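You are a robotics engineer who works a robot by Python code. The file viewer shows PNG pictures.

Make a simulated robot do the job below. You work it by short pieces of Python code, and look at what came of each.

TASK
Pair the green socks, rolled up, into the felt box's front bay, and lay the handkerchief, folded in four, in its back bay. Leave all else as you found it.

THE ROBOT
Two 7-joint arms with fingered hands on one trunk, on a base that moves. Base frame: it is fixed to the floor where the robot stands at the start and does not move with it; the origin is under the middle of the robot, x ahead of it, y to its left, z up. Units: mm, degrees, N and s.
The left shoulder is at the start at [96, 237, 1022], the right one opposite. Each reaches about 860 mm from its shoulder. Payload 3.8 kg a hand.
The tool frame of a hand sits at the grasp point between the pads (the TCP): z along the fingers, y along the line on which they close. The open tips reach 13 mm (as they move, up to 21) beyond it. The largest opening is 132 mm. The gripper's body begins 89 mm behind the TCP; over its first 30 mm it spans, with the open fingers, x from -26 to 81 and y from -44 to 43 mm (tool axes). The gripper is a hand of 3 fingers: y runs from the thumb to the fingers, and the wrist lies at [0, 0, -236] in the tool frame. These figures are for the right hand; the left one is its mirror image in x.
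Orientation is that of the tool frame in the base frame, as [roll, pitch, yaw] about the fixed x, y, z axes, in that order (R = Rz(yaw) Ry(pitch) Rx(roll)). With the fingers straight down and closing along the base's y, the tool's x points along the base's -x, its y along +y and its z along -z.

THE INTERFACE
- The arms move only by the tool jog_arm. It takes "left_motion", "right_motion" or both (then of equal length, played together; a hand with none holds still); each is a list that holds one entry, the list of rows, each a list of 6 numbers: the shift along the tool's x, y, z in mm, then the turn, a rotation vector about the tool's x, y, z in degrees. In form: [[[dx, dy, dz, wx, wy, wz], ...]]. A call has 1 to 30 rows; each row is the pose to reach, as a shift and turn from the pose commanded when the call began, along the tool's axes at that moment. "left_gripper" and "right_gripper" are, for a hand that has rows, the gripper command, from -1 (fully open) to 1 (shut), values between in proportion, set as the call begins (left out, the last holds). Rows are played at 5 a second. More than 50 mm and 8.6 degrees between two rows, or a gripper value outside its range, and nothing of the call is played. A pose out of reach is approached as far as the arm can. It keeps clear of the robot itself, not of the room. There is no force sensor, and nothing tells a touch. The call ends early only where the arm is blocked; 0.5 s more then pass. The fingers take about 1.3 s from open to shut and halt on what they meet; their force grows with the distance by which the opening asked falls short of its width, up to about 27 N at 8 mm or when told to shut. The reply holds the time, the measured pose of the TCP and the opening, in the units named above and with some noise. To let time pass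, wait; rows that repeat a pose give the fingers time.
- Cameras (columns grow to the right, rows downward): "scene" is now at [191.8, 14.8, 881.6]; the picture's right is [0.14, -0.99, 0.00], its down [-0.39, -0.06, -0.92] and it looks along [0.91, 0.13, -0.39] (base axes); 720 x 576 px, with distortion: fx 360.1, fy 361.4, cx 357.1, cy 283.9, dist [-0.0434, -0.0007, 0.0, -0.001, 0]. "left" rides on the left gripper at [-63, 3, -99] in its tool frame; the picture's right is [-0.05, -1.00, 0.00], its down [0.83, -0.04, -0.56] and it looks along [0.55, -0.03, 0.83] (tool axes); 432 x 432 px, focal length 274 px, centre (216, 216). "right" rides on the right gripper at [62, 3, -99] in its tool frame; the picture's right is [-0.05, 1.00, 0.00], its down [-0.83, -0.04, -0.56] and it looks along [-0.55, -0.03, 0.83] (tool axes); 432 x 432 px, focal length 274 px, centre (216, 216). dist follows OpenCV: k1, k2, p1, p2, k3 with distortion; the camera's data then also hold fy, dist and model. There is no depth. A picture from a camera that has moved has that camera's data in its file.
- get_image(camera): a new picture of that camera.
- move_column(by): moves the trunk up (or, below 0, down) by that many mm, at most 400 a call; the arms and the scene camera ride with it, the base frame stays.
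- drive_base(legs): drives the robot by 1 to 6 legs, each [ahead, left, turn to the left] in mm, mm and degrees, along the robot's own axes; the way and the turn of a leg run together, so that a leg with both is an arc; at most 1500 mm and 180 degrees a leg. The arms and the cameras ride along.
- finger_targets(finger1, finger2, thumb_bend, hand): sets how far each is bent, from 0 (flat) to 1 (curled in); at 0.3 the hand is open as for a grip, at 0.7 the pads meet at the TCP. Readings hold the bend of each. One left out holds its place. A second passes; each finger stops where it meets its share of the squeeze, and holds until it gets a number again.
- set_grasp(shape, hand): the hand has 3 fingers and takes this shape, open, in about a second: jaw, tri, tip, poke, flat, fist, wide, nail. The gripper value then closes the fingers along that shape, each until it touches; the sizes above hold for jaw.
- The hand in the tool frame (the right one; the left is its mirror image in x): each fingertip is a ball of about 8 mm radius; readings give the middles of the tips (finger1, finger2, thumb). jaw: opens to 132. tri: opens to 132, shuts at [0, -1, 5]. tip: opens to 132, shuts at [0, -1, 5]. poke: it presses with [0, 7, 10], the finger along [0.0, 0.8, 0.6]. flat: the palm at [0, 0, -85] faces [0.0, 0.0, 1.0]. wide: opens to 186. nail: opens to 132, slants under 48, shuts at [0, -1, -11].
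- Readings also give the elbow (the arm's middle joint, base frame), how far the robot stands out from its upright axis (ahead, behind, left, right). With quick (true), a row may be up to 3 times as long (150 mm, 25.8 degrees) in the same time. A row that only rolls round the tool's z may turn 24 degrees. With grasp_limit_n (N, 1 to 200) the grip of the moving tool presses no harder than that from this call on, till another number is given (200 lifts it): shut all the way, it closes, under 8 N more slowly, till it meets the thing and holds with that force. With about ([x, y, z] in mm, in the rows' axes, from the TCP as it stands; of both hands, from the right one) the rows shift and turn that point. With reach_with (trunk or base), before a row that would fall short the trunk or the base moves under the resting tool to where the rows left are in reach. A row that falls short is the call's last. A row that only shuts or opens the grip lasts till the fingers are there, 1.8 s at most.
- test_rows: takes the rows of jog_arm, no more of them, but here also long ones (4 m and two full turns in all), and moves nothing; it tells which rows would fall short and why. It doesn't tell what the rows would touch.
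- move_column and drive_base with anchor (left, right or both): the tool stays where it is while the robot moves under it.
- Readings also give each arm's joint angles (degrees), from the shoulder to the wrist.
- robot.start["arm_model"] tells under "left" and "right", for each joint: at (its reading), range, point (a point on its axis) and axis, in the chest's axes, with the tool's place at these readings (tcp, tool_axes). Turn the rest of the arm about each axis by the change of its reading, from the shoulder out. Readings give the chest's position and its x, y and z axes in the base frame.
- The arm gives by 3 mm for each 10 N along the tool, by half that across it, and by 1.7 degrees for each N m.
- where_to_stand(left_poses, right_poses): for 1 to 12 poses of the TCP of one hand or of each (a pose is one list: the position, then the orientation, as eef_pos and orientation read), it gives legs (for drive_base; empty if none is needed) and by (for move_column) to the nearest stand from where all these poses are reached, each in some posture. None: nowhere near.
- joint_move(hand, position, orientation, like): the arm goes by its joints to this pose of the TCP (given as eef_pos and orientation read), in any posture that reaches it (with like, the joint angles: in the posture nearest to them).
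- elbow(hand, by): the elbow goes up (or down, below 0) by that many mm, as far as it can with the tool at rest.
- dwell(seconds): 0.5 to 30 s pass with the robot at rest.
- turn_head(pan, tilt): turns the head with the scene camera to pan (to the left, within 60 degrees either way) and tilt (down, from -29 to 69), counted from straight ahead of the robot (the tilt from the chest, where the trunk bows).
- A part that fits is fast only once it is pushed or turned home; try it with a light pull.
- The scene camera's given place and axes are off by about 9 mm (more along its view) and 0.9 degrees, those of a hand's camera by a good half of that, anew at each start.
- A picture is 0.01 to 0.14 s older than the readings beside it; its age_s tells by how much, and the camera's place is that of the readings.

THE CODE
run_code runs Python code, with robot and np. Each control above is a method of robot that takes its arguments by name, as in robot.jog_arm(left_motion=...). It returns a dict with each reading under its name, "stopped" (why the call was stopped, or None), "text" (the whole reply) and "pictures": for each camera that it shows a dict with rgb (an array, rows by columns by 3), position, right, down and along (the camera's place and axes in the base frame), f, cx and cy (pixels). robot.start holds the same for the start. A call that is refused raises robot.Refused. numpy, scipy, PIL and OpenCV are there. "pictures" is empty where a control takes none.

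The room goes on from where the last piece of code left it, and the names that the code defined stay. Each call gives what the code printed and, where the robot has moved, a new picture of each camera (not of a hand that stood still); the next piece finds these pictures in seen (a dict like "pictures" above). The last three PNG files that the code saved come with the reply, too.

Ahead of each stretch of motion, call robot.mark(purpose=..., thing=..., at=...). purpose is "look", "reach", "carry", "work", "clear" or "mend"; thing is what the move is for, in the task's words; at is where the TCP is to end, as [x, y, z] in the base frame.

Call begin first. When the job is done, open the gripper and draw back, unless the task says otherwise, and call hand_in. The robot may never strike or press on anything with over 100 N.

Request:
begin()

```text
The code runs in /workdir/runs/start0.
clock: 0.0
left_eef_pos: [461.7, 330.9, 936.2]
left_orientation: [180.0, 0.0, 179.9]
left_width: 132.0
left_shape: jaw
left_bend: [0.3, 0.3, 0.3]
left_fingertips: [[-11.6, 74.3, 4.7], [11.4, 74.0, 4.4], [0.2, -75.0, 3.3]]
left_joint angles: [93.6, 90.2, -36.0, 109.7, -75.9, 109.0, -42.7]
left_elbow: [254.5, 516.5, 1068.4]
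right_eef_pos: [353.1, -116.0, 954.8]
right_orientation: [180.0, 0.0, 180.0]
right_width: 131.9
right_shape: jaw
right_bend: [0.3, 0.3, 0.3]
right_fingertips: [[12.6, 74.1, 5.7], [-12.6, 74.6, 5.0], [0.4, -74.6, 4.1]]
right_joint angles: [113.2, 57.4, -39.6, 128.1, 114.5, -113.8, 12.4]
right_elbow: [383.9, -382.0, 1060.6]
trunk travel left (down, up): [-325.0, 157.0]
robot x, y, heading: [0.6, -0.0, 0.0]
stands out: [549.0, 283.0, 587.0, 457.0]
chest position: [50.8, -0.7, 1025.3]
chest axes: [[0.8578, 0.0, -0.514], [0.0, 1.0, 0.0], [0.514, 0.0, 0.8578]]
head pan, tilt: [8.1, 23.0]
at 0 s; pictures: scene, right, left
```

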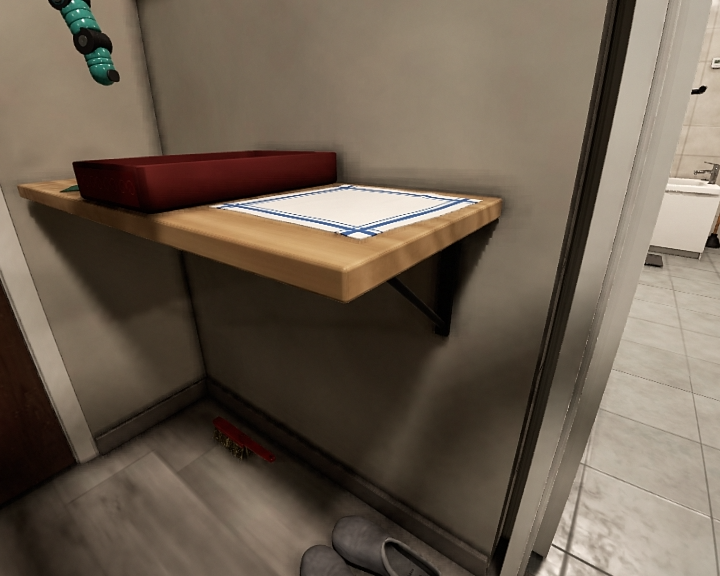

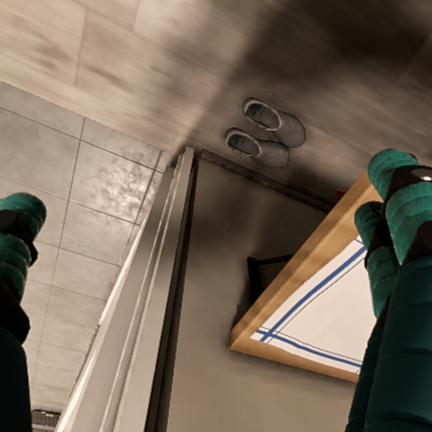

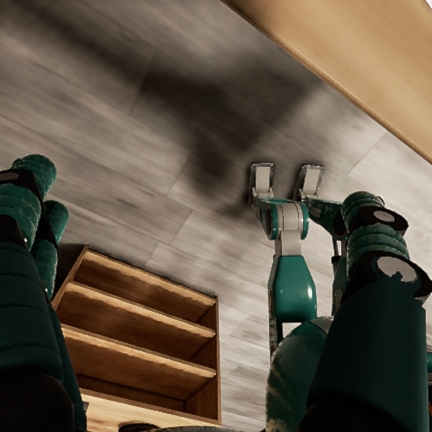

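```python
import json
s=robot.start
for k,v in s.items():
    if k=='pictures':
        for c,p in v.items():
            print(c,{kk:(vv if kk!='rgb' else vv.shape) for kk,vv in p.items()})
    else: print(k,':',v)
print([m for m in dir(robot) if not m.startswith('_')])
```

```text
stopped : None
text : clock: 0.0
left_eef_pos: [461.7, 330.9, 936.2]
left_orientation: [180.0, 0.0, 179.9]
left_width: 132.0
left_shape: jaw
left_bend: [0.3, 0.3, 0.3]
left_fingertips: [[-11.6, 74.3, 4.7], [11.4, 74.0, 4.4], [0.2, -75.0, 3.3]]
left_joint angles: [93.6, 90.2, -36.0, 109.7, -75.9, 109.0, -42.7]
left_elbow: [254.5, 516.5, 1068.4]
right_eef_pos: [353.1, -116.0, 954.8]
right_orientation: [180.0, 0.0, 180.0]
right_width: 131.9
right_shape: jaw
right_bend: [0.3, 0.3, 0.3]
right_fingertips: [[12.6, 74.1, 5.7], [-12.6, 74.6, 5.0], [0.4, -74.6, 4.1]]
right_joint angles: [113.2, 57.4, -39.6, 128.1, 114.5, -113.8, 12.4]
right_elbow: [383.9, -382.0, 1060.6]
trunk travel left (down, up): [-325.0, 157.0]
robot x, y, heading: [0.6, -0.0, 0.0]
stands out: [549.0, 283.0, 587.0, 457.0]
chest position: [50.8, -0.7, 1025.3]
chest axes: [[0.8578, 0.0, -0.514], [0.0, 1.0, 0.0], [0.514, 0.0, 0.8578]]
head pan, tilt: [8.1, 23.0]
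clock : 0.0
left_eef_pos : [461.7, 330.9, 936.2]
left_orientation : [180.0, 0.0, 179.9]
left_width : 132.0
left_shape : jaw
left_bend : [0.3, 0.3, 0.3]
left_fingertips : [[-11.6, 74.3, 4.7], [11.4, 74.0, 4.4], [0.2, -75.0, 3.3]]
left_joint angles : [93.6, 90.2, -36.0, 109.7, -75.9, 109.0, -42.7]
left_elbow : [254.5, 516.5, 1068.4]
right_eef_pos : [353.1, -116.0, 954.8]
right_orientation : [180.0, 0.0, 180.0]
right_width : 131.9
right_shape : jaw
right_bend : [0.3, 0.3, 0.3]
right_fingertips : [[12.6, 74.1, 5.7], [-12.6, 74.6, 5.0], [0.4, -74.6, 4.1]]
right_joint angles : [113.2, 57.4, -39.6, 128.1, 114.5, -113.8, 12.4]
right_elbow : [383.9, -382.0, 1060.6]
trunk travel left (down, up) : [-325.0, 157.0]
robot x, y, heading : [0.6, -0.0, 0.0]
stands out : [549.0, 283.0, 587.0, 457.0]
chest position : [50.8, -0.7, 1025.3]
chest axes : [[0.8578, 0.0, -0.514], [0.0, 1.0, 0.0], [0.514, 0.0, 0.8578]]
head pan, tilt : [8.1, 23.0]
scene {'position': array([191.8,  14.8, 881.6]), 'right': array([ 0.1414, -0.9899,  0.    ]), 'down': array([-0.3865, -0.0552, -0.9207]), 'along': array([ 0.9114,  0.1302, -0.3904]), 'f': 360.1, 'cx': 357.1, 'cy': 283.9, 'fy': 361.4, 'dist': array([-0.0434, -0.0007,  0.    , -0.001 ,  0.    ]), 'model': 'radial', 'age_s': 0.042, 'rgb': (576, 720, 3)}
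right {'position': array([ 290.7, -113.3, 1053.4]), 'right': array([5.220e-02, 9.986e-01, 9.000e-04]), 'down': array([ 0.8303, -0.0439,  0.5556]), 'along': array([ 0.5548, -0.0283, -0.8315]), 'f': 274.4, 'cx': 216.0, 'cy': 216.0, 'age_s': 0.038, 'rgb': (432, 432, 3)}
left {'position': array([ 524.3,  335.7, 1034.5]), 'right': array([ 5.290e-02, -9.986e-01, -7.000e-04]), 'down': array([-0.8313, -0.0444,  0.5541]), 'along': array([-0.5533, -0.0287, -0.8324]), 'f': 274.4, 'cx': 216.0, 'cy': 216.0, 'age_s': 0.024, 'rgb': (432, 432, 3)}
arm_model : {'left': {'at': [93.58, 90.2, -36.0, 109.69, -75.87, 109.01, -42.66], 'range': [[-66.0, 170.0], [-23.0, 147.0], [-147.0, 147.0], [2.0, 144.0], [-164.0, 164.0], [-115.0, 115.0], [-172.0, 172.0]], 'point': [[20.0, 173.9, 0.0], [40.4, 236.5, 20.7], [68.6, 324.3, 49.7], [149.5, 517.1, 139.8], [199.1, 472.1, 213.6], [276.5, 331.5, 336.9], [304.8, 331.5, 289.7]], 'axis': [[0.0, -0.9553, -0.2955], [-0.0625, -0.2949, 0.9535], [-0.2917, -0.9082, -0.3001], [0.8089, -0.0668, -0.5841], [-0.3824, 0.6949, -0.609], [0.6305, 0.678, 0.3778], [-0.514, 0.0, 0.8578]], 'slides': [False, False, False, False, False, False, False], 'tcp': [398.0, 331.5, 134.1], 'tool_axes': [[-0.8578, -0.0004, -0.514], [-0.0003, 1.0, -0.0003], [0.514, 0.0, -0.8578]]}, 'right': {'at': [113.2, 57.39, -39.62, 128.15, 114.48, -113.76, 12.36], 'range': [[-66.0, 170.0], [-23.0, 147.0], [-147.0, 147.0], [2.0, 144.0], [-164.0, 164.0], [-115.0, 115.0], [-172.0, 172.0]], 'point': [[20.0, -173.9, 0.0], [38.8, -234.5, 27.2], [106.7, -285.6, 73.4], [267.3, -383.3, 201.7], [249.3, -297.2, 248.7], [173.5, -116.3, 298.3], [201.8, -116.3, 251.1]], 'axis': [[0.0, -0.9553, 0.2955], [0.3939, -0.2716, -0.8781], [0.702, -0.5277, 0.4782], [-0.7082, -0.4467, 0.5467], [-0.3747, 0.8941, 0.2452], [0.838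, 0.2135, 0.5021], [0.514, 0.0001, -0.8578]], 'slides': [False, False, False, False, False, False, False], 'tcp': [295.0, -116.2, 95.6], 'tool_axes': [[-0.8578, 0.0005, -0.514], [0.0004, 1.0, 0.0003], [0.514, 0.0001, -0.8578]]}}
['Refused', 'start']
at 0 s; pictures: none, as the robot has not moved
```

```python
import numpy as np, cv2
from PIL import Image, ImageDraw
from scipy.spatial.transform import Rotation as Rot
np.set_printoptions(precision=1, suppress=True)
def K(p): return np.array([[p['f'],0,p['cx']],[0,p.get('fy',p['f']),p['cy']],[0,0,1.]])
def D(p): return np.array(p.get('dist',np.zeros(5)),float)
def Rc(p): return np.array([p['right'],p['down'],p['along']],float).T
def ray(p,uv):
    n=cv2.undistortPoints(np.array(uv,float).reshape(1,1,2),K(p),D(p)).ravel()
    d=Rc(p)@np.array([n[0],n[1],1.]); return np.array(p['position'],float),d/np.linalg.norm(d)
def onz(p,uv,z):
    o,d=ray(p,uv); return o+d*(z-o[2])/d[2]
def proj(p,X):
    X=np.atleast_2d(np.array(X,float)); c=(X-np.array(p['position']))@Rc(p)
    uv,_=cv2.projectPoints(c.reshape(-1,1,3),np.zeros(3),np.zeros(3),K(p),D(p)); return uv.reshape(-1,2)
def tri(*obs):
    A=np.zeros((3,3));b=np.zeros(3);rs=[]
    for p,uv in obs:
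        o,d=ray(p,uv);M=np.eye(3)-np.outer(d,d);A+=M;b+=M@o;rs.append((M,o))
    X=np.linalg.solve(A,b); return X,[round(float(np.linalg.norm(M@(X-o))),1) for M,o in rs]
def crop(p,box,s,name,grid=20,gain=1.0):
    rgb=p['rgb'] if isinstance(p,dict) else p
    if gain!=1.0: rgb=(255*(rgb/255.)**(1/gain)).astype(np.uint8)
    x0,y0,x1,y1=box
    im=Image.fromarray(rgb).crop(box).resize(((x1-x0)*s,(y1-y0)*s),Image.BICUBIC)
    d=ImageDraw.Draw(im)
    if grid:
        for x in range((x0//grid+1)*grid,x1,grid):
            d.line([((x-x0+.5)*s,0),((x-x0+.5)*s,8)],fill=(255,255,0)); d.text(((x-x0+.5)*s+2,8),str(x),fill=(255,255,0))
        for y in range((y0//grid+1)*grid,y1,grid):
            d.line([(0,(y-y0+.5)*s),(8,(y-y0+.5)*s)],fill=(255,255,0)); d.text((10,(y-y0+.5)*s-5),str(y),fill=(255,255,0))
        for x in range((x0//grid+1)*grid,x1,grid):
            for y in range((y0//grid+1)*grid,y1,grid):
                d.ellipse([((x-x0+.5)*s-1,(y-y0+.5)*s-1),((x-x0+.5)*s+1,(y-y0+.5)*s+1)],fill=(0,255,255))
    im.save(name); return im
P0=robot.start['pictures']
crop(P0['scene'],(0,130,260,260),5,'a.png')
crop(P0['scene'],(260,130,520,320),5,'b.png')
crop(P0['right'],(210,160,432,400),4,'c.png')
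```

```text
at 0 s; pictures: a.png, b.png, c.png
```

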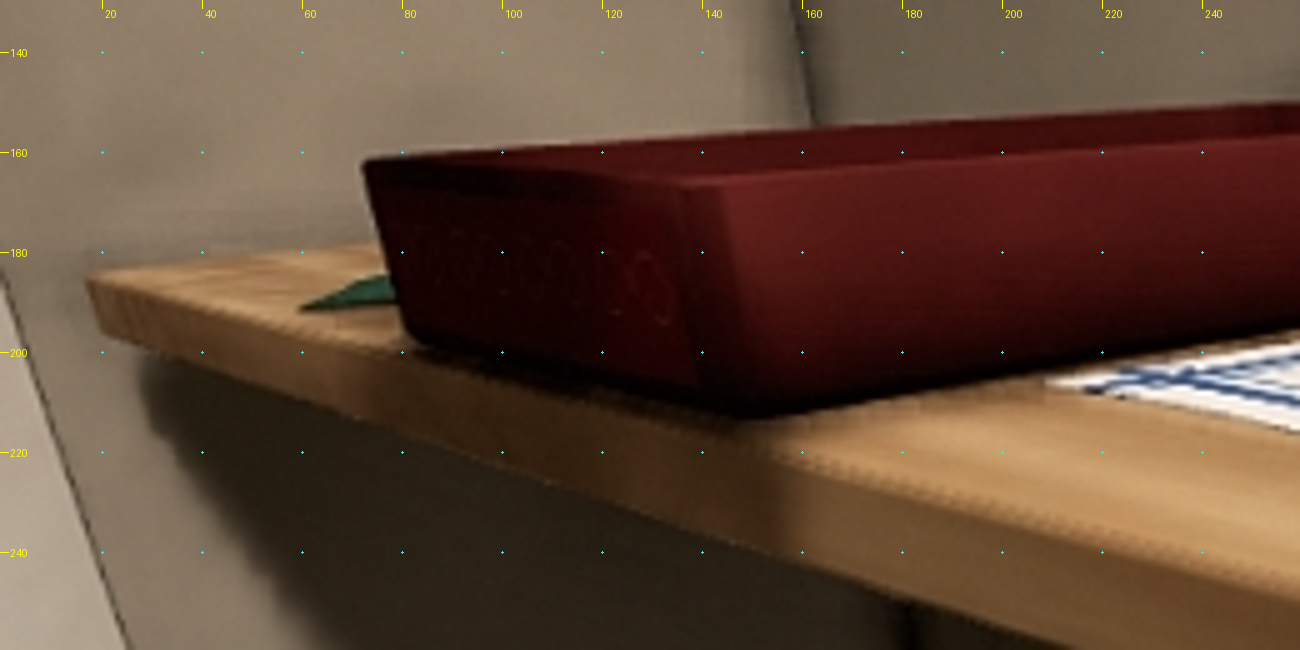

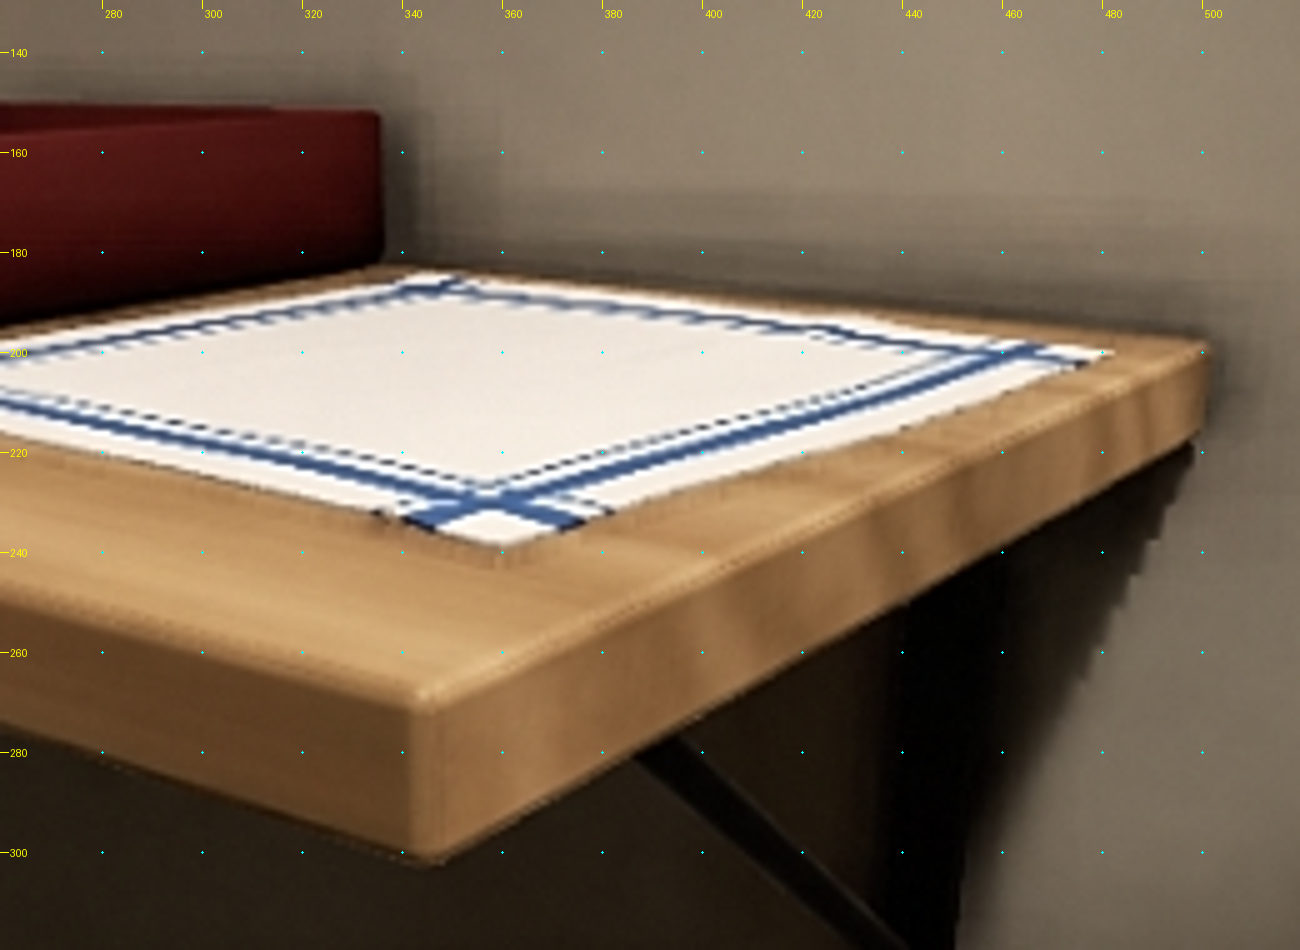

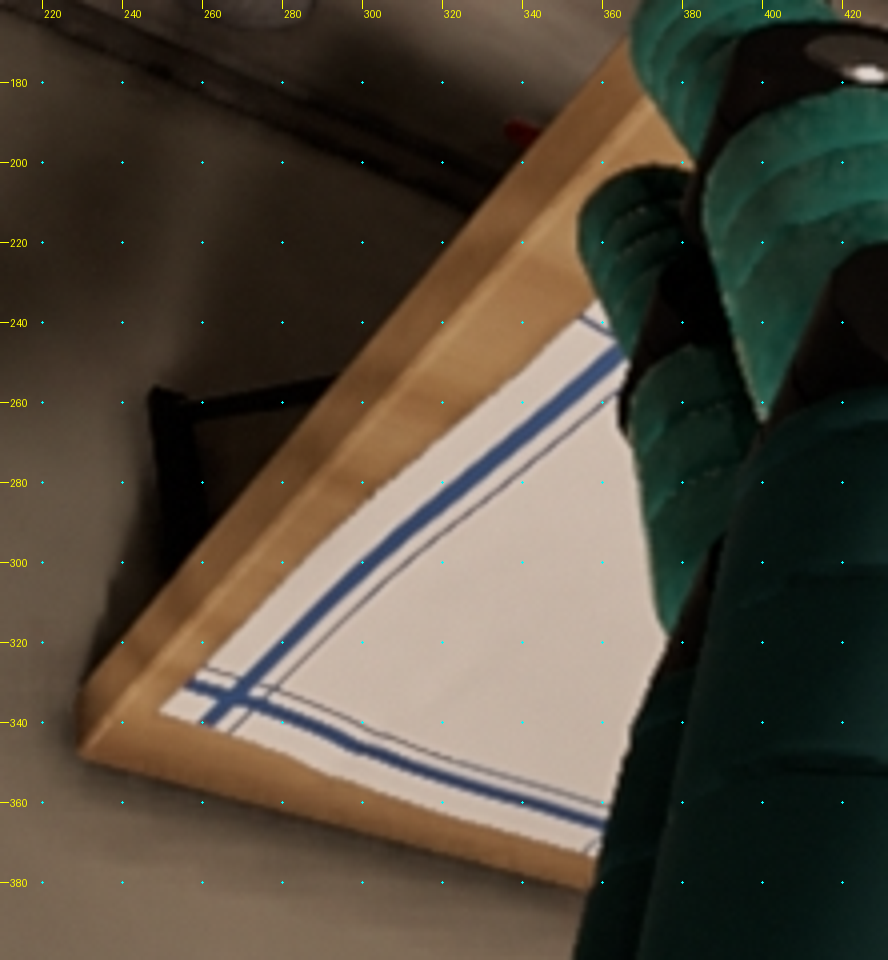

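```python
S,Rr,L=P0['scene'],P0['right'],P0['left']
print(tri((S,(502,198.5)),(Rr,(229.5,348))))
print(tri((S,(482,200.2)),(Rr,(249,337))))
print(tri((S,(462,200)),(Rr,(268,333.5))))
for z in (760,770,780):
    print(z)
    for n,uv in dict(near=(344.5,268.5),backR=(502,198.5),frontL=(17,185),h1=(360,239),h2=(482,200),h3=(343,184),h4=(209,206),bx1=(148,213),bx2=(336,182),bx3=(82,197),sock=(60,191)).items():
        print(' ',n,onz(S,uv,z))
    print('Lcam edge',onz(L,(222,0),z),onz(L,(432,163),z))
```

```text
(array([ 725. , -114.4,  796.6]), [1.2, 1.2])
(array([694.2, -82.1, 798. ]), [0.4, 0.4])
(array([683. , -53.6, 799.7]), [1.1, 1.1])
760
  near [511.4  72.7 760. ]
  backR [ 948.6 -170.2  760. ]
  frontL [1039.1 1093.5  760. ]
  h1 [615.1  71.7 760. ]
  h2 [ 923.  -126.6  760. ]
  h3 [1104.   180.8  760. ]
  h4 [790.7 368.2 760. ]
  bx1 [723.8 440.8 760. ]
  bx2 [1139.7  205.7  760. ]
  bx3 [861.9 703.8 760. ]
  sock [938.3 841.  760. ]
Lcam edge [546.4 332.3 760. ] [421.8 100.3 760. ]
770
  near [485.1  67.9 770. ]
  backR [ 886.3 -155.   770. ]
  frontL [ 969.4 1004.8  770. ]
  h1 [580.3  67.  770. ]
  h2 [ 862.9 -115.   770. ]
  h3 [1029.   167.1  770. ]
  h4 [741.5 339.1 770. ]
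  bx1 [680.  405.8 770. ]
  bx2 [1061.7  190.   770. ]
  bx3 [806.8 647.2 770. ]
  sock [876.9 773.  770. ]
Lcam edge [545.6 332.5 770. ] [425.5 108.8 770. ]
780
  near [458.8  63.2 780. ]
  backR [ 824.1 -139.7  780. ]
  frontL [899.7 916.1 780. ]
  h1 [545.5  62.3 780. ]
  h2 [ 802.7 -103.3  780. ]
  h3 [954.  153.5 780. ]
  h4 [692.2 310.  780. ]
  bx1 [636.3 370.7 780. ]
  bx2 [983.8 174.3 780. ]
  bx3 [751.7 590.5 780. ]
  sock [815.5 705.1 780. ]
Lcam edge [544.8 332.6 780. ] [429.2 117.4 780. ]
at 0 s; pictures: none, as the robot has not moved
```

```python
def show(r,keys=None):
    print(r['text'] if keys is None else {k:r[k] for k in keys})
robot.mark(purpose='look',thing='the socks, the felt box and the handkerchief on the shelf',at=[462,331,1090])
r=robot.move_column(by=155); show(r)
r=robot.turn_head(pan=28,tilt=28); show(r,['head pan, tilt','stopped'])
```

```text
clock: 2.5
left_eef_pos: [461.8, 332.3, 1087.2]
left_orientation: [179.8, -0.2, 179.9]
left_width: 132.0
left_shape: jaw
left_bend: [0.3, 0.3, 0.3]
left_fingertips: [[-11.6, 74.3, 4.7], [11.4, 74.0, 4.4], [0.2, -75.0, 3.3]]
left_joint angles: [76.1, 71.7, -41.2, 94.0, -86.3, 111.7, -50.0]
left_elbow: [231.6, 482.7, 1214.0]
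right_eef_pos: [354.2, -116.4, 1107.7]
right_orientation: [-179.8, -0.1, -180.0]
right_width: 131.9
right_shape: jaw
right_bend: [0.3, 0.3, 0.3]
right_fingertips: [[12.6, 74.1, 5.7], [-12.6, 74.6, 5.0], [0.4, -74.6, 4.1]]
right_joint angles: [90.6, 51.8, -46.5, 115.8, 105.5, -111.1, -3.2]
right_elbow: [307.2, -389.1, 1232.0]
trunk travel left (down, up): [-480.0, 2.0]
robot x, y, heading: [0.7, -0.0, 0.0]
stands out: [550.0, 280.0, 560.0, 459.0]
chest position: [-16.0, -0.2, 1182.2]
chest axes: [[0.9916, 0.0, -0.1292], [0.0, 1.0, -0.0001], [0.1292, 0.0001, 0.9916]]
head pan, tilt: [8.1, 23.0]
{'head pan, tilt': [27.9, 28.1], 'stopped': None}
at 4 s; pictures: scene, right, left
```

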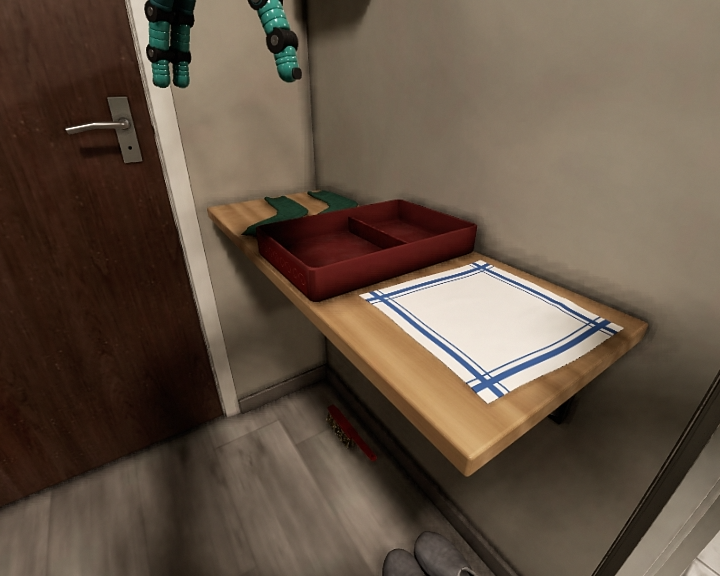

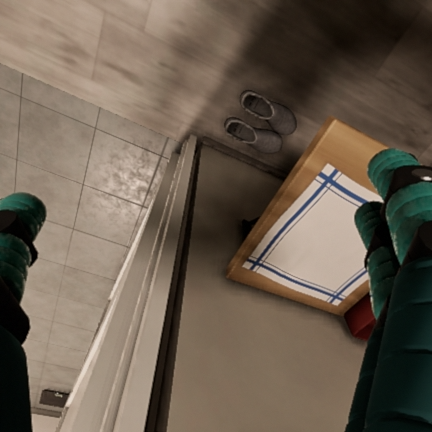

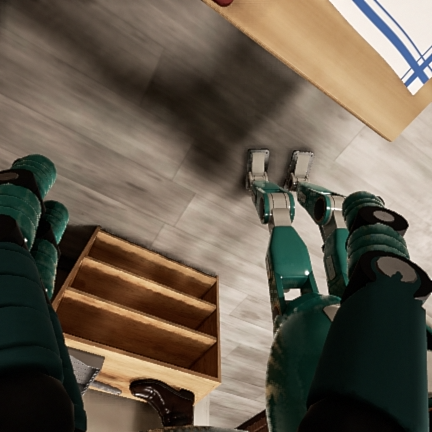

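```python
P1=dict(seen)
for c,p in P1.items(): print(c,{kk:vv for kk,vv in p.items() if kk!='rgb'})
crop(P1['scene'],(190,170,490,320),4,'a.png',gain=1.4)
crop(P1['scene'],(340,240,670,490),4,'b.png')
crop(P1['right'],(210,100,432,360),4,'c.png')
```

```text
scene {'position': array([ 198.7,   48.1, 1063.7]), 'right': array([ 0.5, -0.9,  0. ]), 'down': array([-0.4, -0.2, -0.9]), 'along': array([ 0.8,  0.4, -0.5]), 'f': 360.1, 'cx': 357.1, 'cy': 283.9, 'fy': 361.4, 'dist': array([-0., -0.,  0., -0.,  0.]), 'model': 'radial', 'age_s': 0.034}
right {'position': array([ 290.7, -112. , 1208. ]), 'right': array([ 0.1,  1. , -0. ]), 'down': array([ 0.8, -0. ,  0.6]), 'along': array([ 0.6, -0. , -0.8]), 'f': 274.4, 'cx': 216.0, 'cy': 216.0, 'age_s': 0.03}
left {'position': array([ 524.4,  336. , 1188.4]), 'right': array([ 0., -1., -0.]), 'down': array([-0.8, -0. ,  0.6]), 'along': array([-0.6, -0. , -0.8]), 'f': 274.4, 'cx': 216.0, 'cy': 216.0, 'age_s': 0.05}
at 4 s; pictures: a.png, b.png, c.png
```

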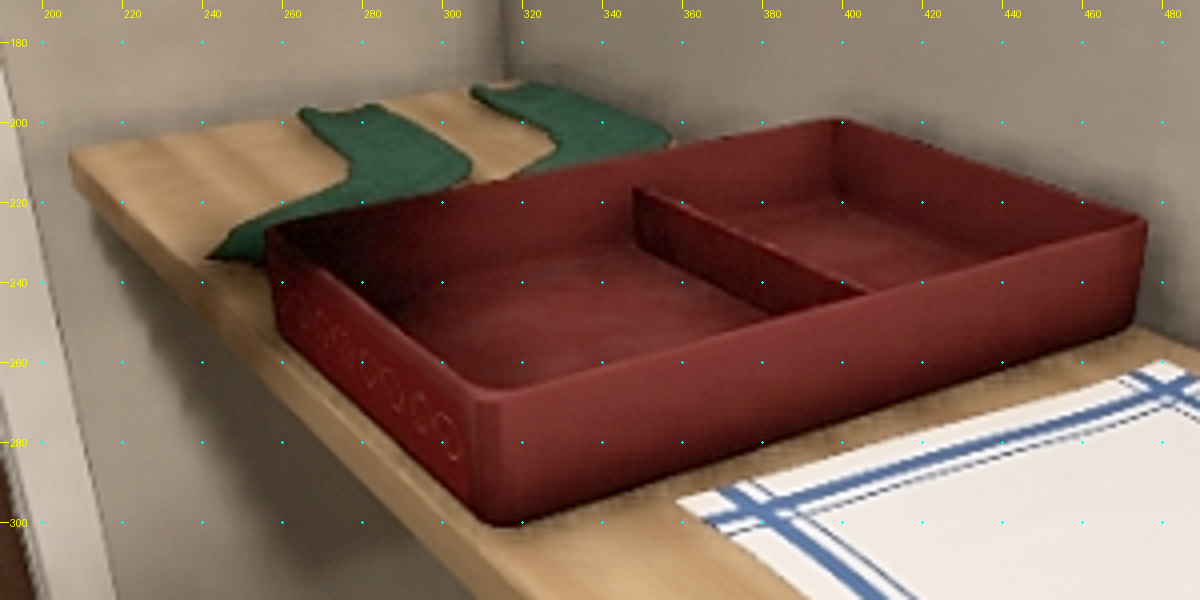

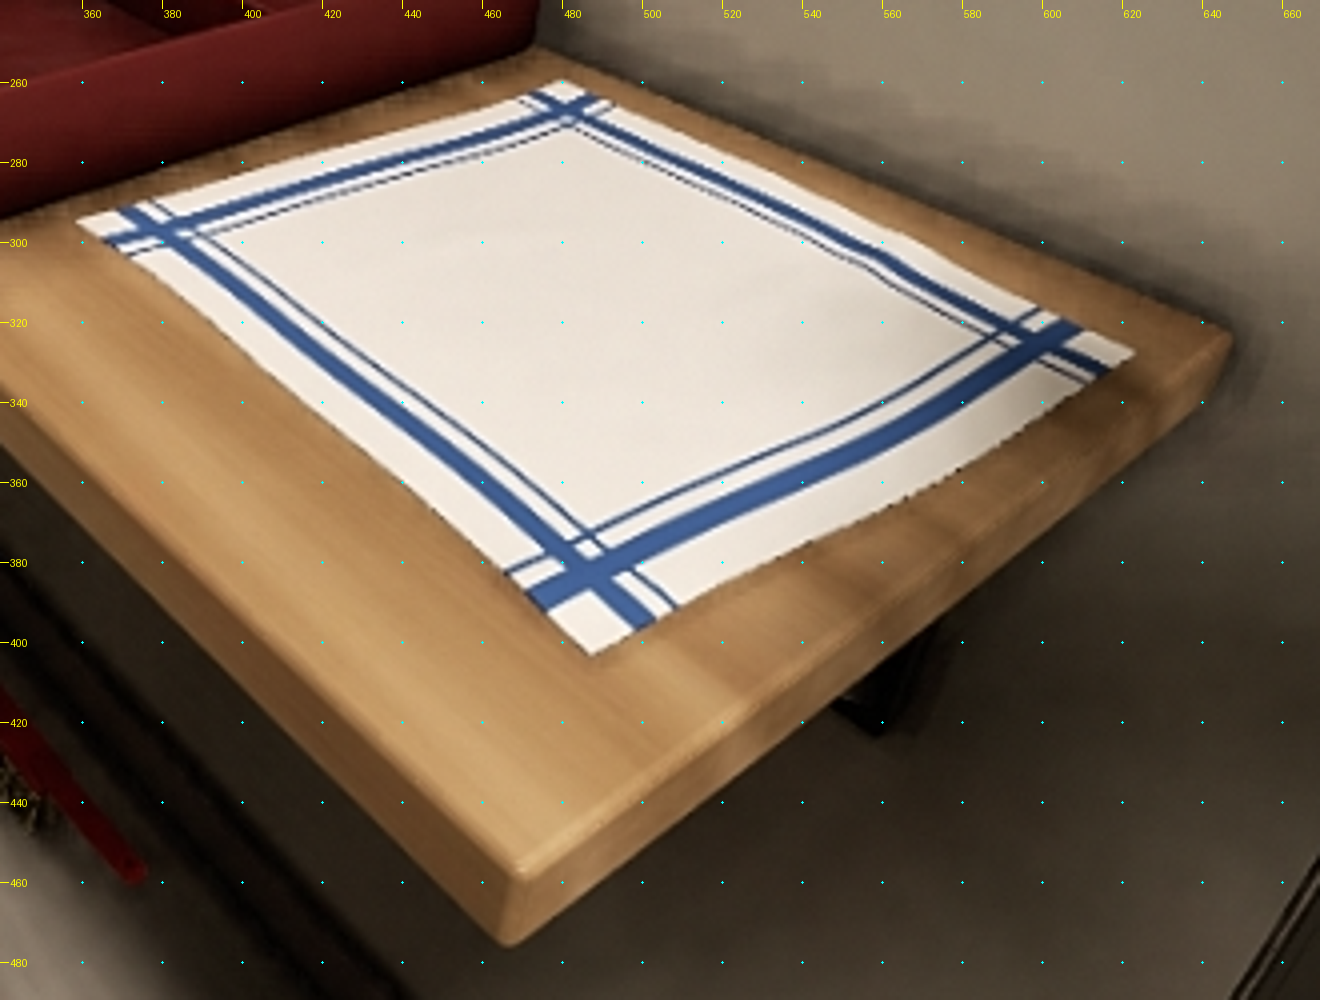

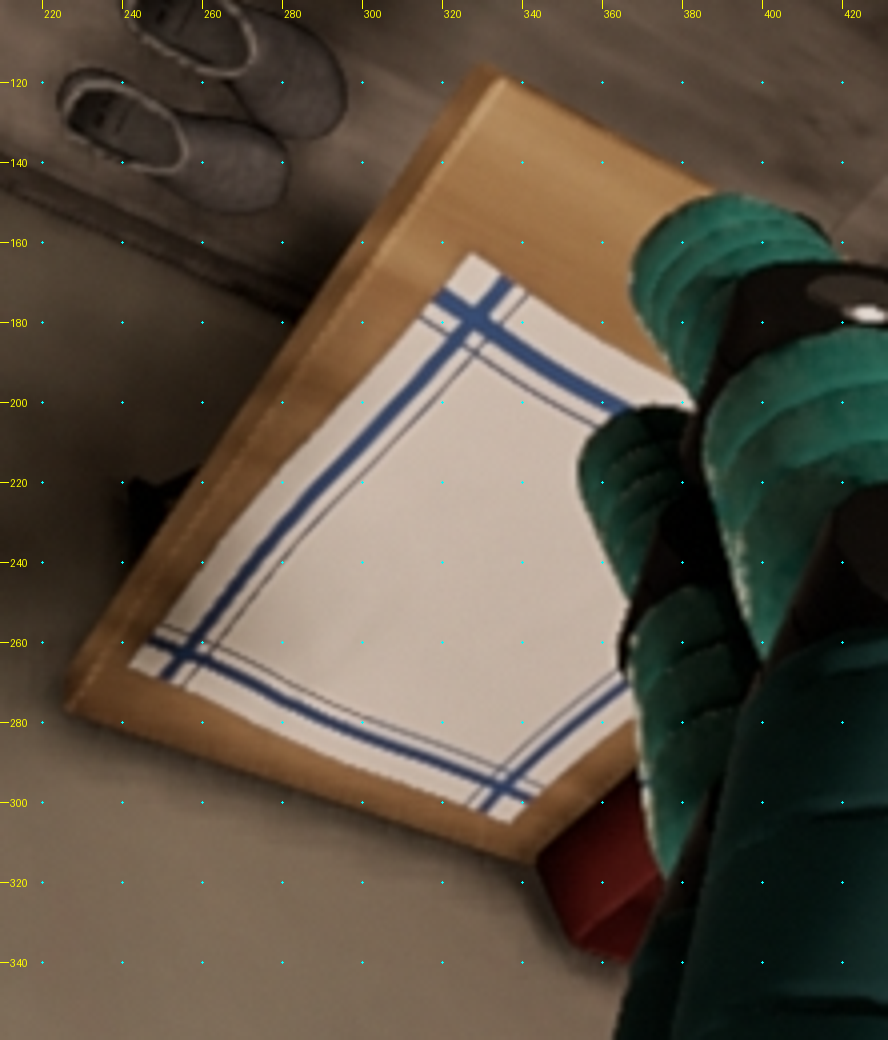

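```python
S1,R1,L1=P1['scene'],P1['right'],P1['left']
print('hNear x',tri((S1,(487,382)),(R1,(328.5,179.5)),(S,(357,230))))
print('hNear',tri((S1,(487,403)),(R1,(327.5,162.5)),(S,(360,239)),(L1,(412,96))))
print('hBR x',tri((S1,(600,324.5)),(R1,(256,263)),(S,(462,200)),(Rr,(268,333.5))))
print('hBL x',tri((S1,(481,267)),(R1,(335.5,296.5)),(S,(345,187))))
print('near',tri((S1,(468.5,458)),(R1,(335,118.5)),(S,(344.5,268.5)),(L1,(392,141))))
print('backR',tri((S1,(647,323)),(R1,(226,277)),(S,(502,198.5)),(Rr,(229.5,348))))
print('frontL',tri((S1,(207,208)),(S,(17,185))))
print('box top FL',tri((S1,(256,226)),(S,(72,162))))
print('box top FR',tri((S1,(311,268)),(S,(140,166.5))))
print('box top BR',tri((S1,(476,224)),(S,(335.5,152)),(R1,(353,336))))
print('box top BL',tri((S1,(398,199)),(S,(254,150))))
def topview(p,z,org,ang,xr,yr,s=1.5,name=None,grid=50,gain=1.0):
    # picture: up = frame x, left = frame y
    a=np.radians(ang);ex=np.array([np.cos(a),np.sin(a),0]);ey=np.array([-np.sin(a),np.cos(a),0])
    H=int((xr[1]-xr[0])*s);W=int((yr[1]-yr[0])*s)
    xs=xr[1]-np.arange(H)/s; ys=yr[1]-np.arange(W)/s
    X=np.array([org[0],org[1],z])+xs[:,None,None]*ex+ys[None,:,None]*ey
    Xf=X.reshape(-1,3); c=(Xf-np.array(p['position']))@Rc(p)
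    xn=c[:,0]/c[:,2];yn=c[:,1]/c[:,2];d=D(p);r2=xn*xn+yn*yn
    f=1+d[0]*r2+d[1]*r2*r2
    xd=xn*f+2*d[2]*xn*yn+d[3]*(r2+2*xn*xn); yd=yn*f+d[2]*(r2+2*yn*yn)+2*d[3]*xn*yn
    u=xd*p['f']+p['cx'];v=yd*p.get('fy',p['f'])+p['cy']
    bad=(c[:,2]<=0)|(r2>4);u[bad]=-10
    rgb=p['rgb']
    if gain!=1.0: rgb=(255*(rgb/255.)**(1/gain)).astype(np.uint8)
    im=cv2.remap(rgb,u.reshape(H,W).astype(np.float32),v.reshape(H,W).astype(np.float32),cv2.INTER_CUBIC)
    I=Image.fromarray(im);dr=ImageDraw.Draw(I)
    if grid:
        gx=range(int(np.ceil(xr[0]/grid))*grid,int(xr[1])+1,grid);gy=range(int(np.ceil(yr[0]/grid))*grid,int(yr[1])+1,grid)
        for x in gx: dr.text((2,(xr[1]-x)*s-5),str(x),fill=(255,255,0))
        for y in gy: dr.text(((yr[1]-y)*s-8,2),str(y),fill=(255,255,0))
        for x in gx:
            for y in gy:
                cx,cy=(yr[1]-y)*s,(xr[1]-x)*s
                dr.line([(cx-3,cy),(cx+3,cy)],fill=(0,255,255));dr.line([(cx,cy-3),(cx,cy+3)],fill=(0,255,255))
    if name: I.save(name)
    return I
topview(S1,798,(410,55),-27.5,(-100,450),(-50,900),1.4,'a.png')
crop(P1['scene'],(240,0,480,120),4,'b.png',gain=1.5)
```

```text
hNear x (array([501. ,  59.4, 802.5]), [2.9, 1.7, 1.7])
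hNear (array([472.7,  58.1, 796.9]), [7.6, 2.7, 6.6, 14.9])
hBR x (array([681.3, -53.5, 800.7]), [1.4, 0.9, 1.5, 0.9])
hBL x (array([791.6, 122.4, 798.7]), [1.6, 3.6, 2.5])
near (array([408.2,  59.4, 793.6]), [6.4, 4.7, 7.3, 13.0])
backR (array([ 722.3, -114.2,  797.4]), [1.1, 1.6, 1.2, 1.5])
frontL (array([856.8, 862.8, 786. ]), [0.8, 0.8])
box top FL (array([673. , 511.2, 845.8]), [0.2, 0.2])
box top FR (array([569. , 315.9, 847.7]), [1.1, 1.1])
box top BR (array([860.2, 152.7, 850.6]), [1.5, 4.3, 5.4])
box top BL (array([971.1, 350.4, 846.1]), [0.3, 0.3])
at 4 s; pictures: a.png, b.png
```

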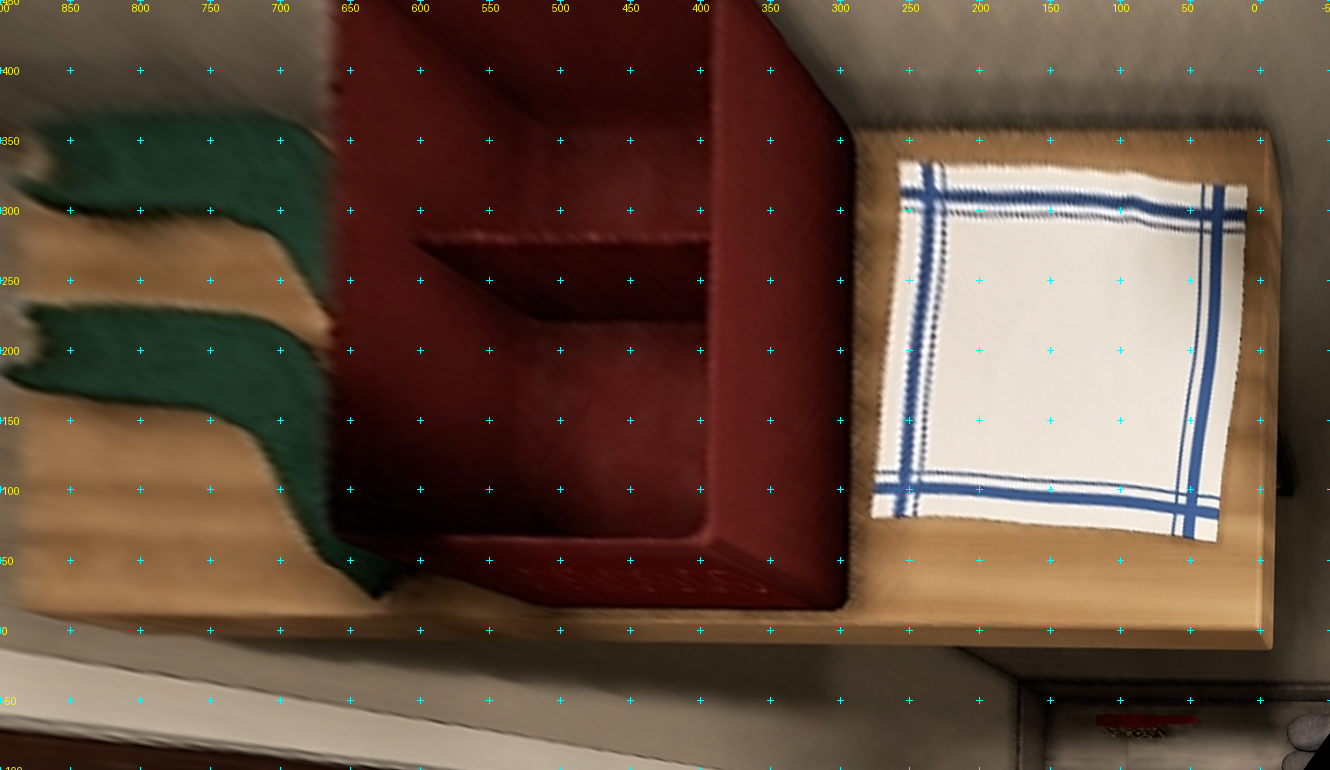

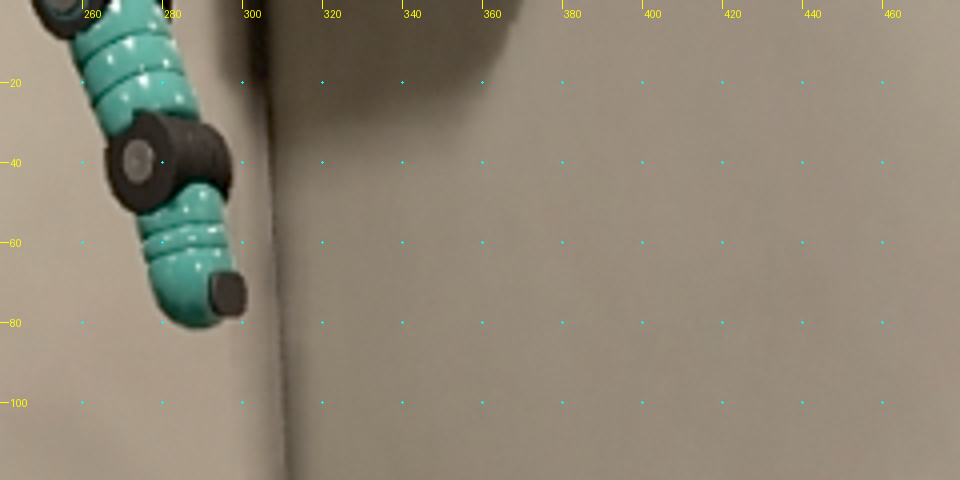

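```python
robot.mark(purpose='look',thing='the room above and left of the shelf',at=[462,332,1087])
r=robot.turn_head(pan=50,tilt=-5); show(r,['head pan, tilt','stopped'])
```

```text
{'head pan, tilt': [45.8, 0.0], 'stopped': None}
at 5 s; pictures: scene
```

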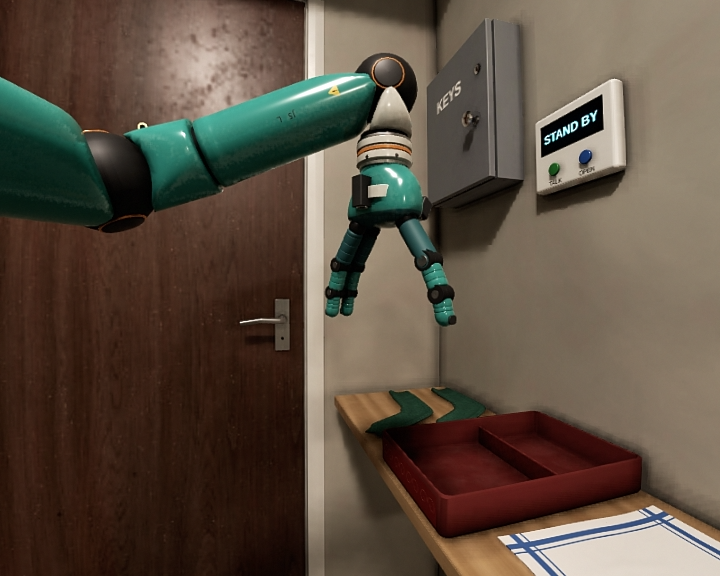

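```python
S2=seen['scene']; print({kk:vv for kk,vv in S2.items() if kk!='rgb'})
ANG=-27.7; ORG=np.array([410.,57.,0])
def setframe(org,ang):
    global ORG,ANG,RS
    ORG=np.array([org[0],org[1],0.]);ANG=ang;RS=Rot.from_euler('z',ang,degrees=True).as_matrix()
setframe((410,57),-27.7)
def toS(p): return (np.array(p,float)-ORG)@RS
def toB(p): return np.array(p,float)@RS.T+ORG
def onplane(p,uv,ax,val):
    o,d=ray(p,uv);o=toS(o);d=d@RS
    return o+d*(val-o[ax])/d[ax]
for n,uv in dict(cabBR=(523,181),cabTR=(517,22),icBR=(626,166),icBL=(540,195),icTR=(622,79),corner=(440,386),corner2=(437,50)).items(): print(n,onplane(S2,uv,0,357))
print('cab front',[onplane(S2,(496,177),0,x) for x in (280,300)],[onplane(S2,(429,206),0,x) for x in (280,300)])
print('frontL',toS(tri((S1,(207,208)),(S2,(335,397)),(S,(17,185)))[0]))
print('handle tip',toS(tri((S1,(66,131)),(S2,(240,323)))[0]),'handle root',toS(tri((S1,(124,123)),(S2,(282,319)))[0]))
print('robot',toS([0,0,0]),toS(r['left_elbow']))
for uv in [(240,412),(325,375),(0,510),(225,420)]: print('floor',toS(onz(S1,uv,0)))
for uv in [(98,227),(219,276),(221,400)]: print('rack floor?',toS(onz(L1,uv,0)))
for uv in [(258,152),(303,152),(258,180)]: print('feet',(onz(L1,uv,0)))
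crop(S2,(320,360,680,576),3,'a.png',gain=1.4)
topview(S2,798,ORG,ANG,(-100,450),(-50,950),1.3,'b.png')
```

```text
{'position': array([ 179.8,   73.8, 1115. ]), 'right': array([ 0.7, -0.7,  0. ]), 'down': array([ 0.,  0., -1.]), 'along': array([0.7, 0.7, 0. ]), 'f': 360.1, 'cx': 357.1, 'cy': 283.9, 'fy': 361.4, 'dist': array([-0., -0.,  0., -0.,  0.]), 'model': 'radial', 'age_s': 0.027}
cabBR [ 357.   549.6 1339.7]
cabTR [ 357.   556.6 1703.9]
icBR [ 357.   318.3 1302.5]
icBL [ 357.   501.2 1297.8]
icTR [ 357.   319.9 1445. ]
corner [357.  911.8 796.1]
corner2 [ 357.   921.6 1865.7]
cab front [array([ 280. ,  541.5, 1338.9]), array([ 300. ,  567.3, 1348. ])] [array([ 280. ,  839.5, 1339.1]), array([ 300. ,  877.4, 1348.2])]
frontL [ 23.2 931.  784.9]
handle tip [-245.9 1044.4  996.4] handle root [-116.3 1083.8 1002.6]
robot [-336.5 -241.1    0. ] [-359.7  294.4 1216.7]
floor [ -4.1 942.1   0. ]
floor [365.  938.2   0. ]
floor [-740.7  962.2    0. ]
floor [-63.3 935.6   0. ]
rack floor? [-1096.5   408.6     0. ]
rack floor? [-1082.1  -338.3     0. ]
rack floor? [-2481.9 -1197.9     0. ]
feet [ 88.4 128.9   0. ]
feet [ 98.7 -73.2   0. ]
feet [-50.2 110.2   0. ]
at 5 s; pictures: a.png, b.png
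```

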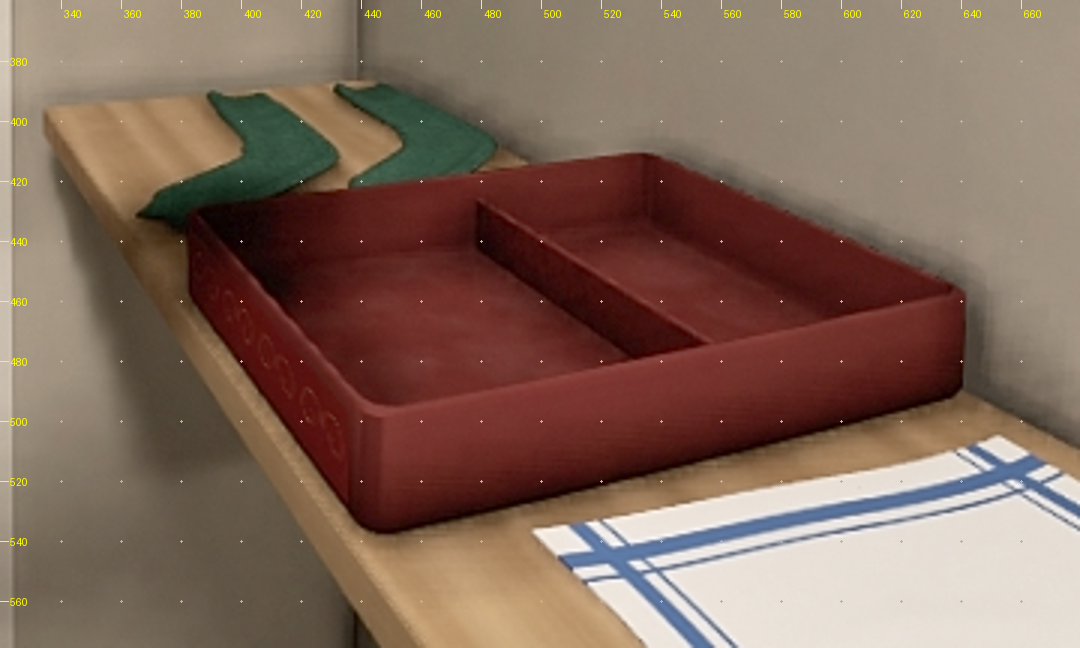

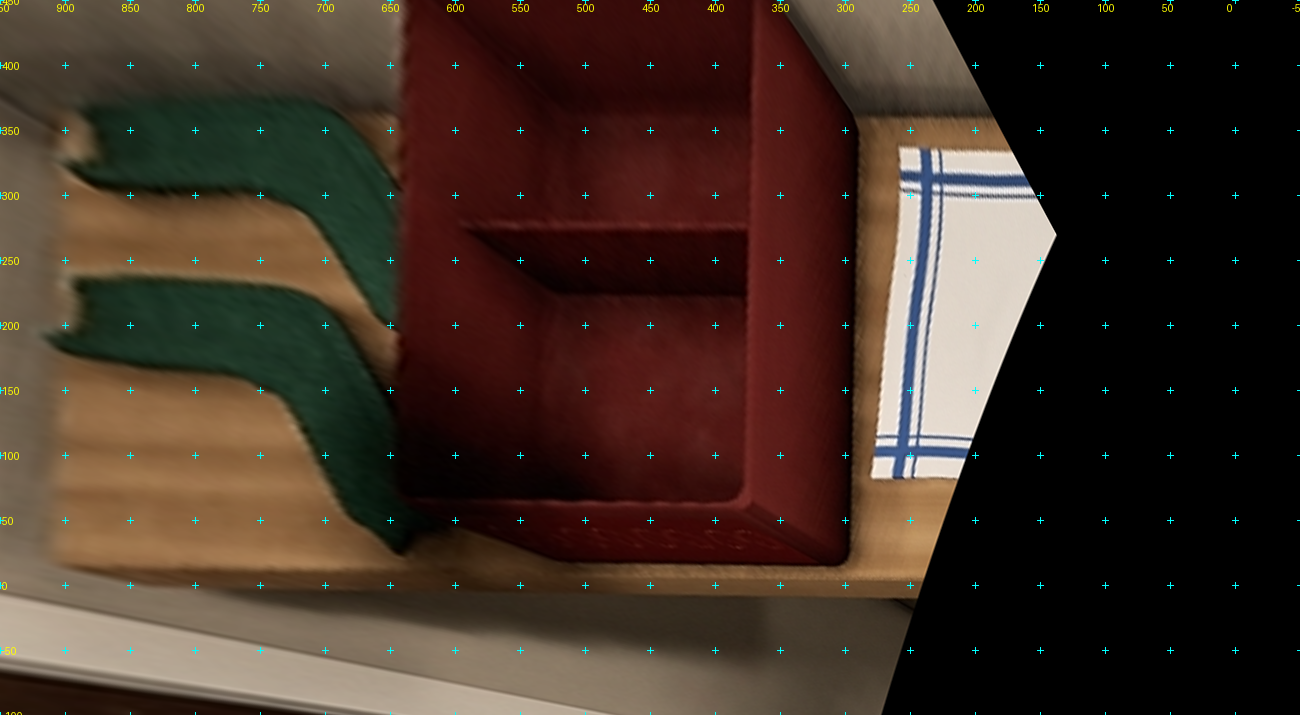

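```python
from scipy.optimize import least_squares
AM=robot.start['arm_model']
def fk(hand,q,chest):
    m=AM[hand];R=np.eye(3);t=np.zeros(3);pts=[]
    for i in range(7):
        p=np.array(m['point'][i]);a=np.array(m['axis'][i]);a=a/np.linalg.norm(a)
        pts.append(R@p+t)
        Ri=Rot.from_rotvec(a*np.radians(q[i]-m['at'][i])).as_matrix()
        t=R@(p-Ri@p)+t;R=R@Ri
    tcp=R@np.array(m['tcp'])+t;A=R@np.array(m['tool_axes']).T
    cp,cR=chest
    return cR@tcp+cp,cR@A,np.array(pts)@cR.T+cp
def chest_of(r): return np.array(r['chest position']),np.array(r['chest axes']).T
def ori(r,h): return Rot.from_euler('xyz',r[h+'_orientation'],degrees=True).as_matrix()
for h in('left','right'):
    p,A,pts=fk(h,r[h+'_joint angles'],chest_of(r)); print(p,r[h+'_eef_pos'],np.round(A,2).tolist(),np.round(ori(r,h),2).tolist(),pts[3],r[h+'_elbow'])
def ik(hand,p,A,chest,q0,elbow_z=None,w=0.02):
    rg=np.array(AM[hand]['range'])
    def f(q):
        pp,AA,pts=fk(hand,q,chest)
        e=[pp-p,300*Rot.from_matrix(AA@A.T).as_rotvec(),w*(q-q0)]
        if elbow_z is not None: e.append([0.05*(pts[3][2]-elbow_z)])
        return np.concatenate(e)
    s=least_squares(f,np.clip(q0,rg[:,0]+3.1,rg[:,1]-3.1),bounds=(rg[:,0]+3,rg[:,1]-3))
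    pp,AA,pts=fk(hand,s.x,chest)
    return s.x,np.linalg.norm(pp-p),np.degrees(Rot.from_matrix(AA@A.T).magnitude()),pts
for uv in [(240,323),(282,319)]: print('handle',onplane(S2,uv,1,885))
print(onplane(S2,(282,300),1,940),onplane(S1,(118,98),1,940))
print('floor corner',toS(onz(S,(208,397),0)),toS(onz(S,(98,455),0)),toS(onz(S,(0,508),0)))
crop(S2,(300,40,480,340),4,'a.png')
```

```text
[ 461.7  331.  1090.2] [462.1, 332.8, 1089.7] [[-1.0, 0.0, 0.0], [0.0, 1.0, 0.0], [-0.0, 0.0, -1.0]] [[-1.0, 0.0, 0.0], [0.0, 1.0, 0.0], [-0.0, 0.0, -1.0]] [ 231.6  485.6 1215. ] [228.4, 484.9, 1216.7]
[ 353.2 -116.6 1110. ] [353.6, -116.2, 1109.4] [[-1.0, 0.0, -0.0], [0.0, 1.0, -0.0], [0.0, -0.0, -1.0]] [[-1.0, 0.0, -0.0], [0.0, 1.0, -0.0], [0.0, -0.0, -1.0]] [ 309.9 -389.2 1232.5] [310.2, -388.2, 1231.4]
handle [-239.   885.  1014.5]
handle [-131.7  885.  1022.1]
[-127.1  940.  1070.3] [-124.7  940.  1062.5]
floor corner [345.3 903.2   0. ] [ -9.9 940.3   0. ] [-249.   958.3    0. ]
at 5 s; pictures: a.png
```

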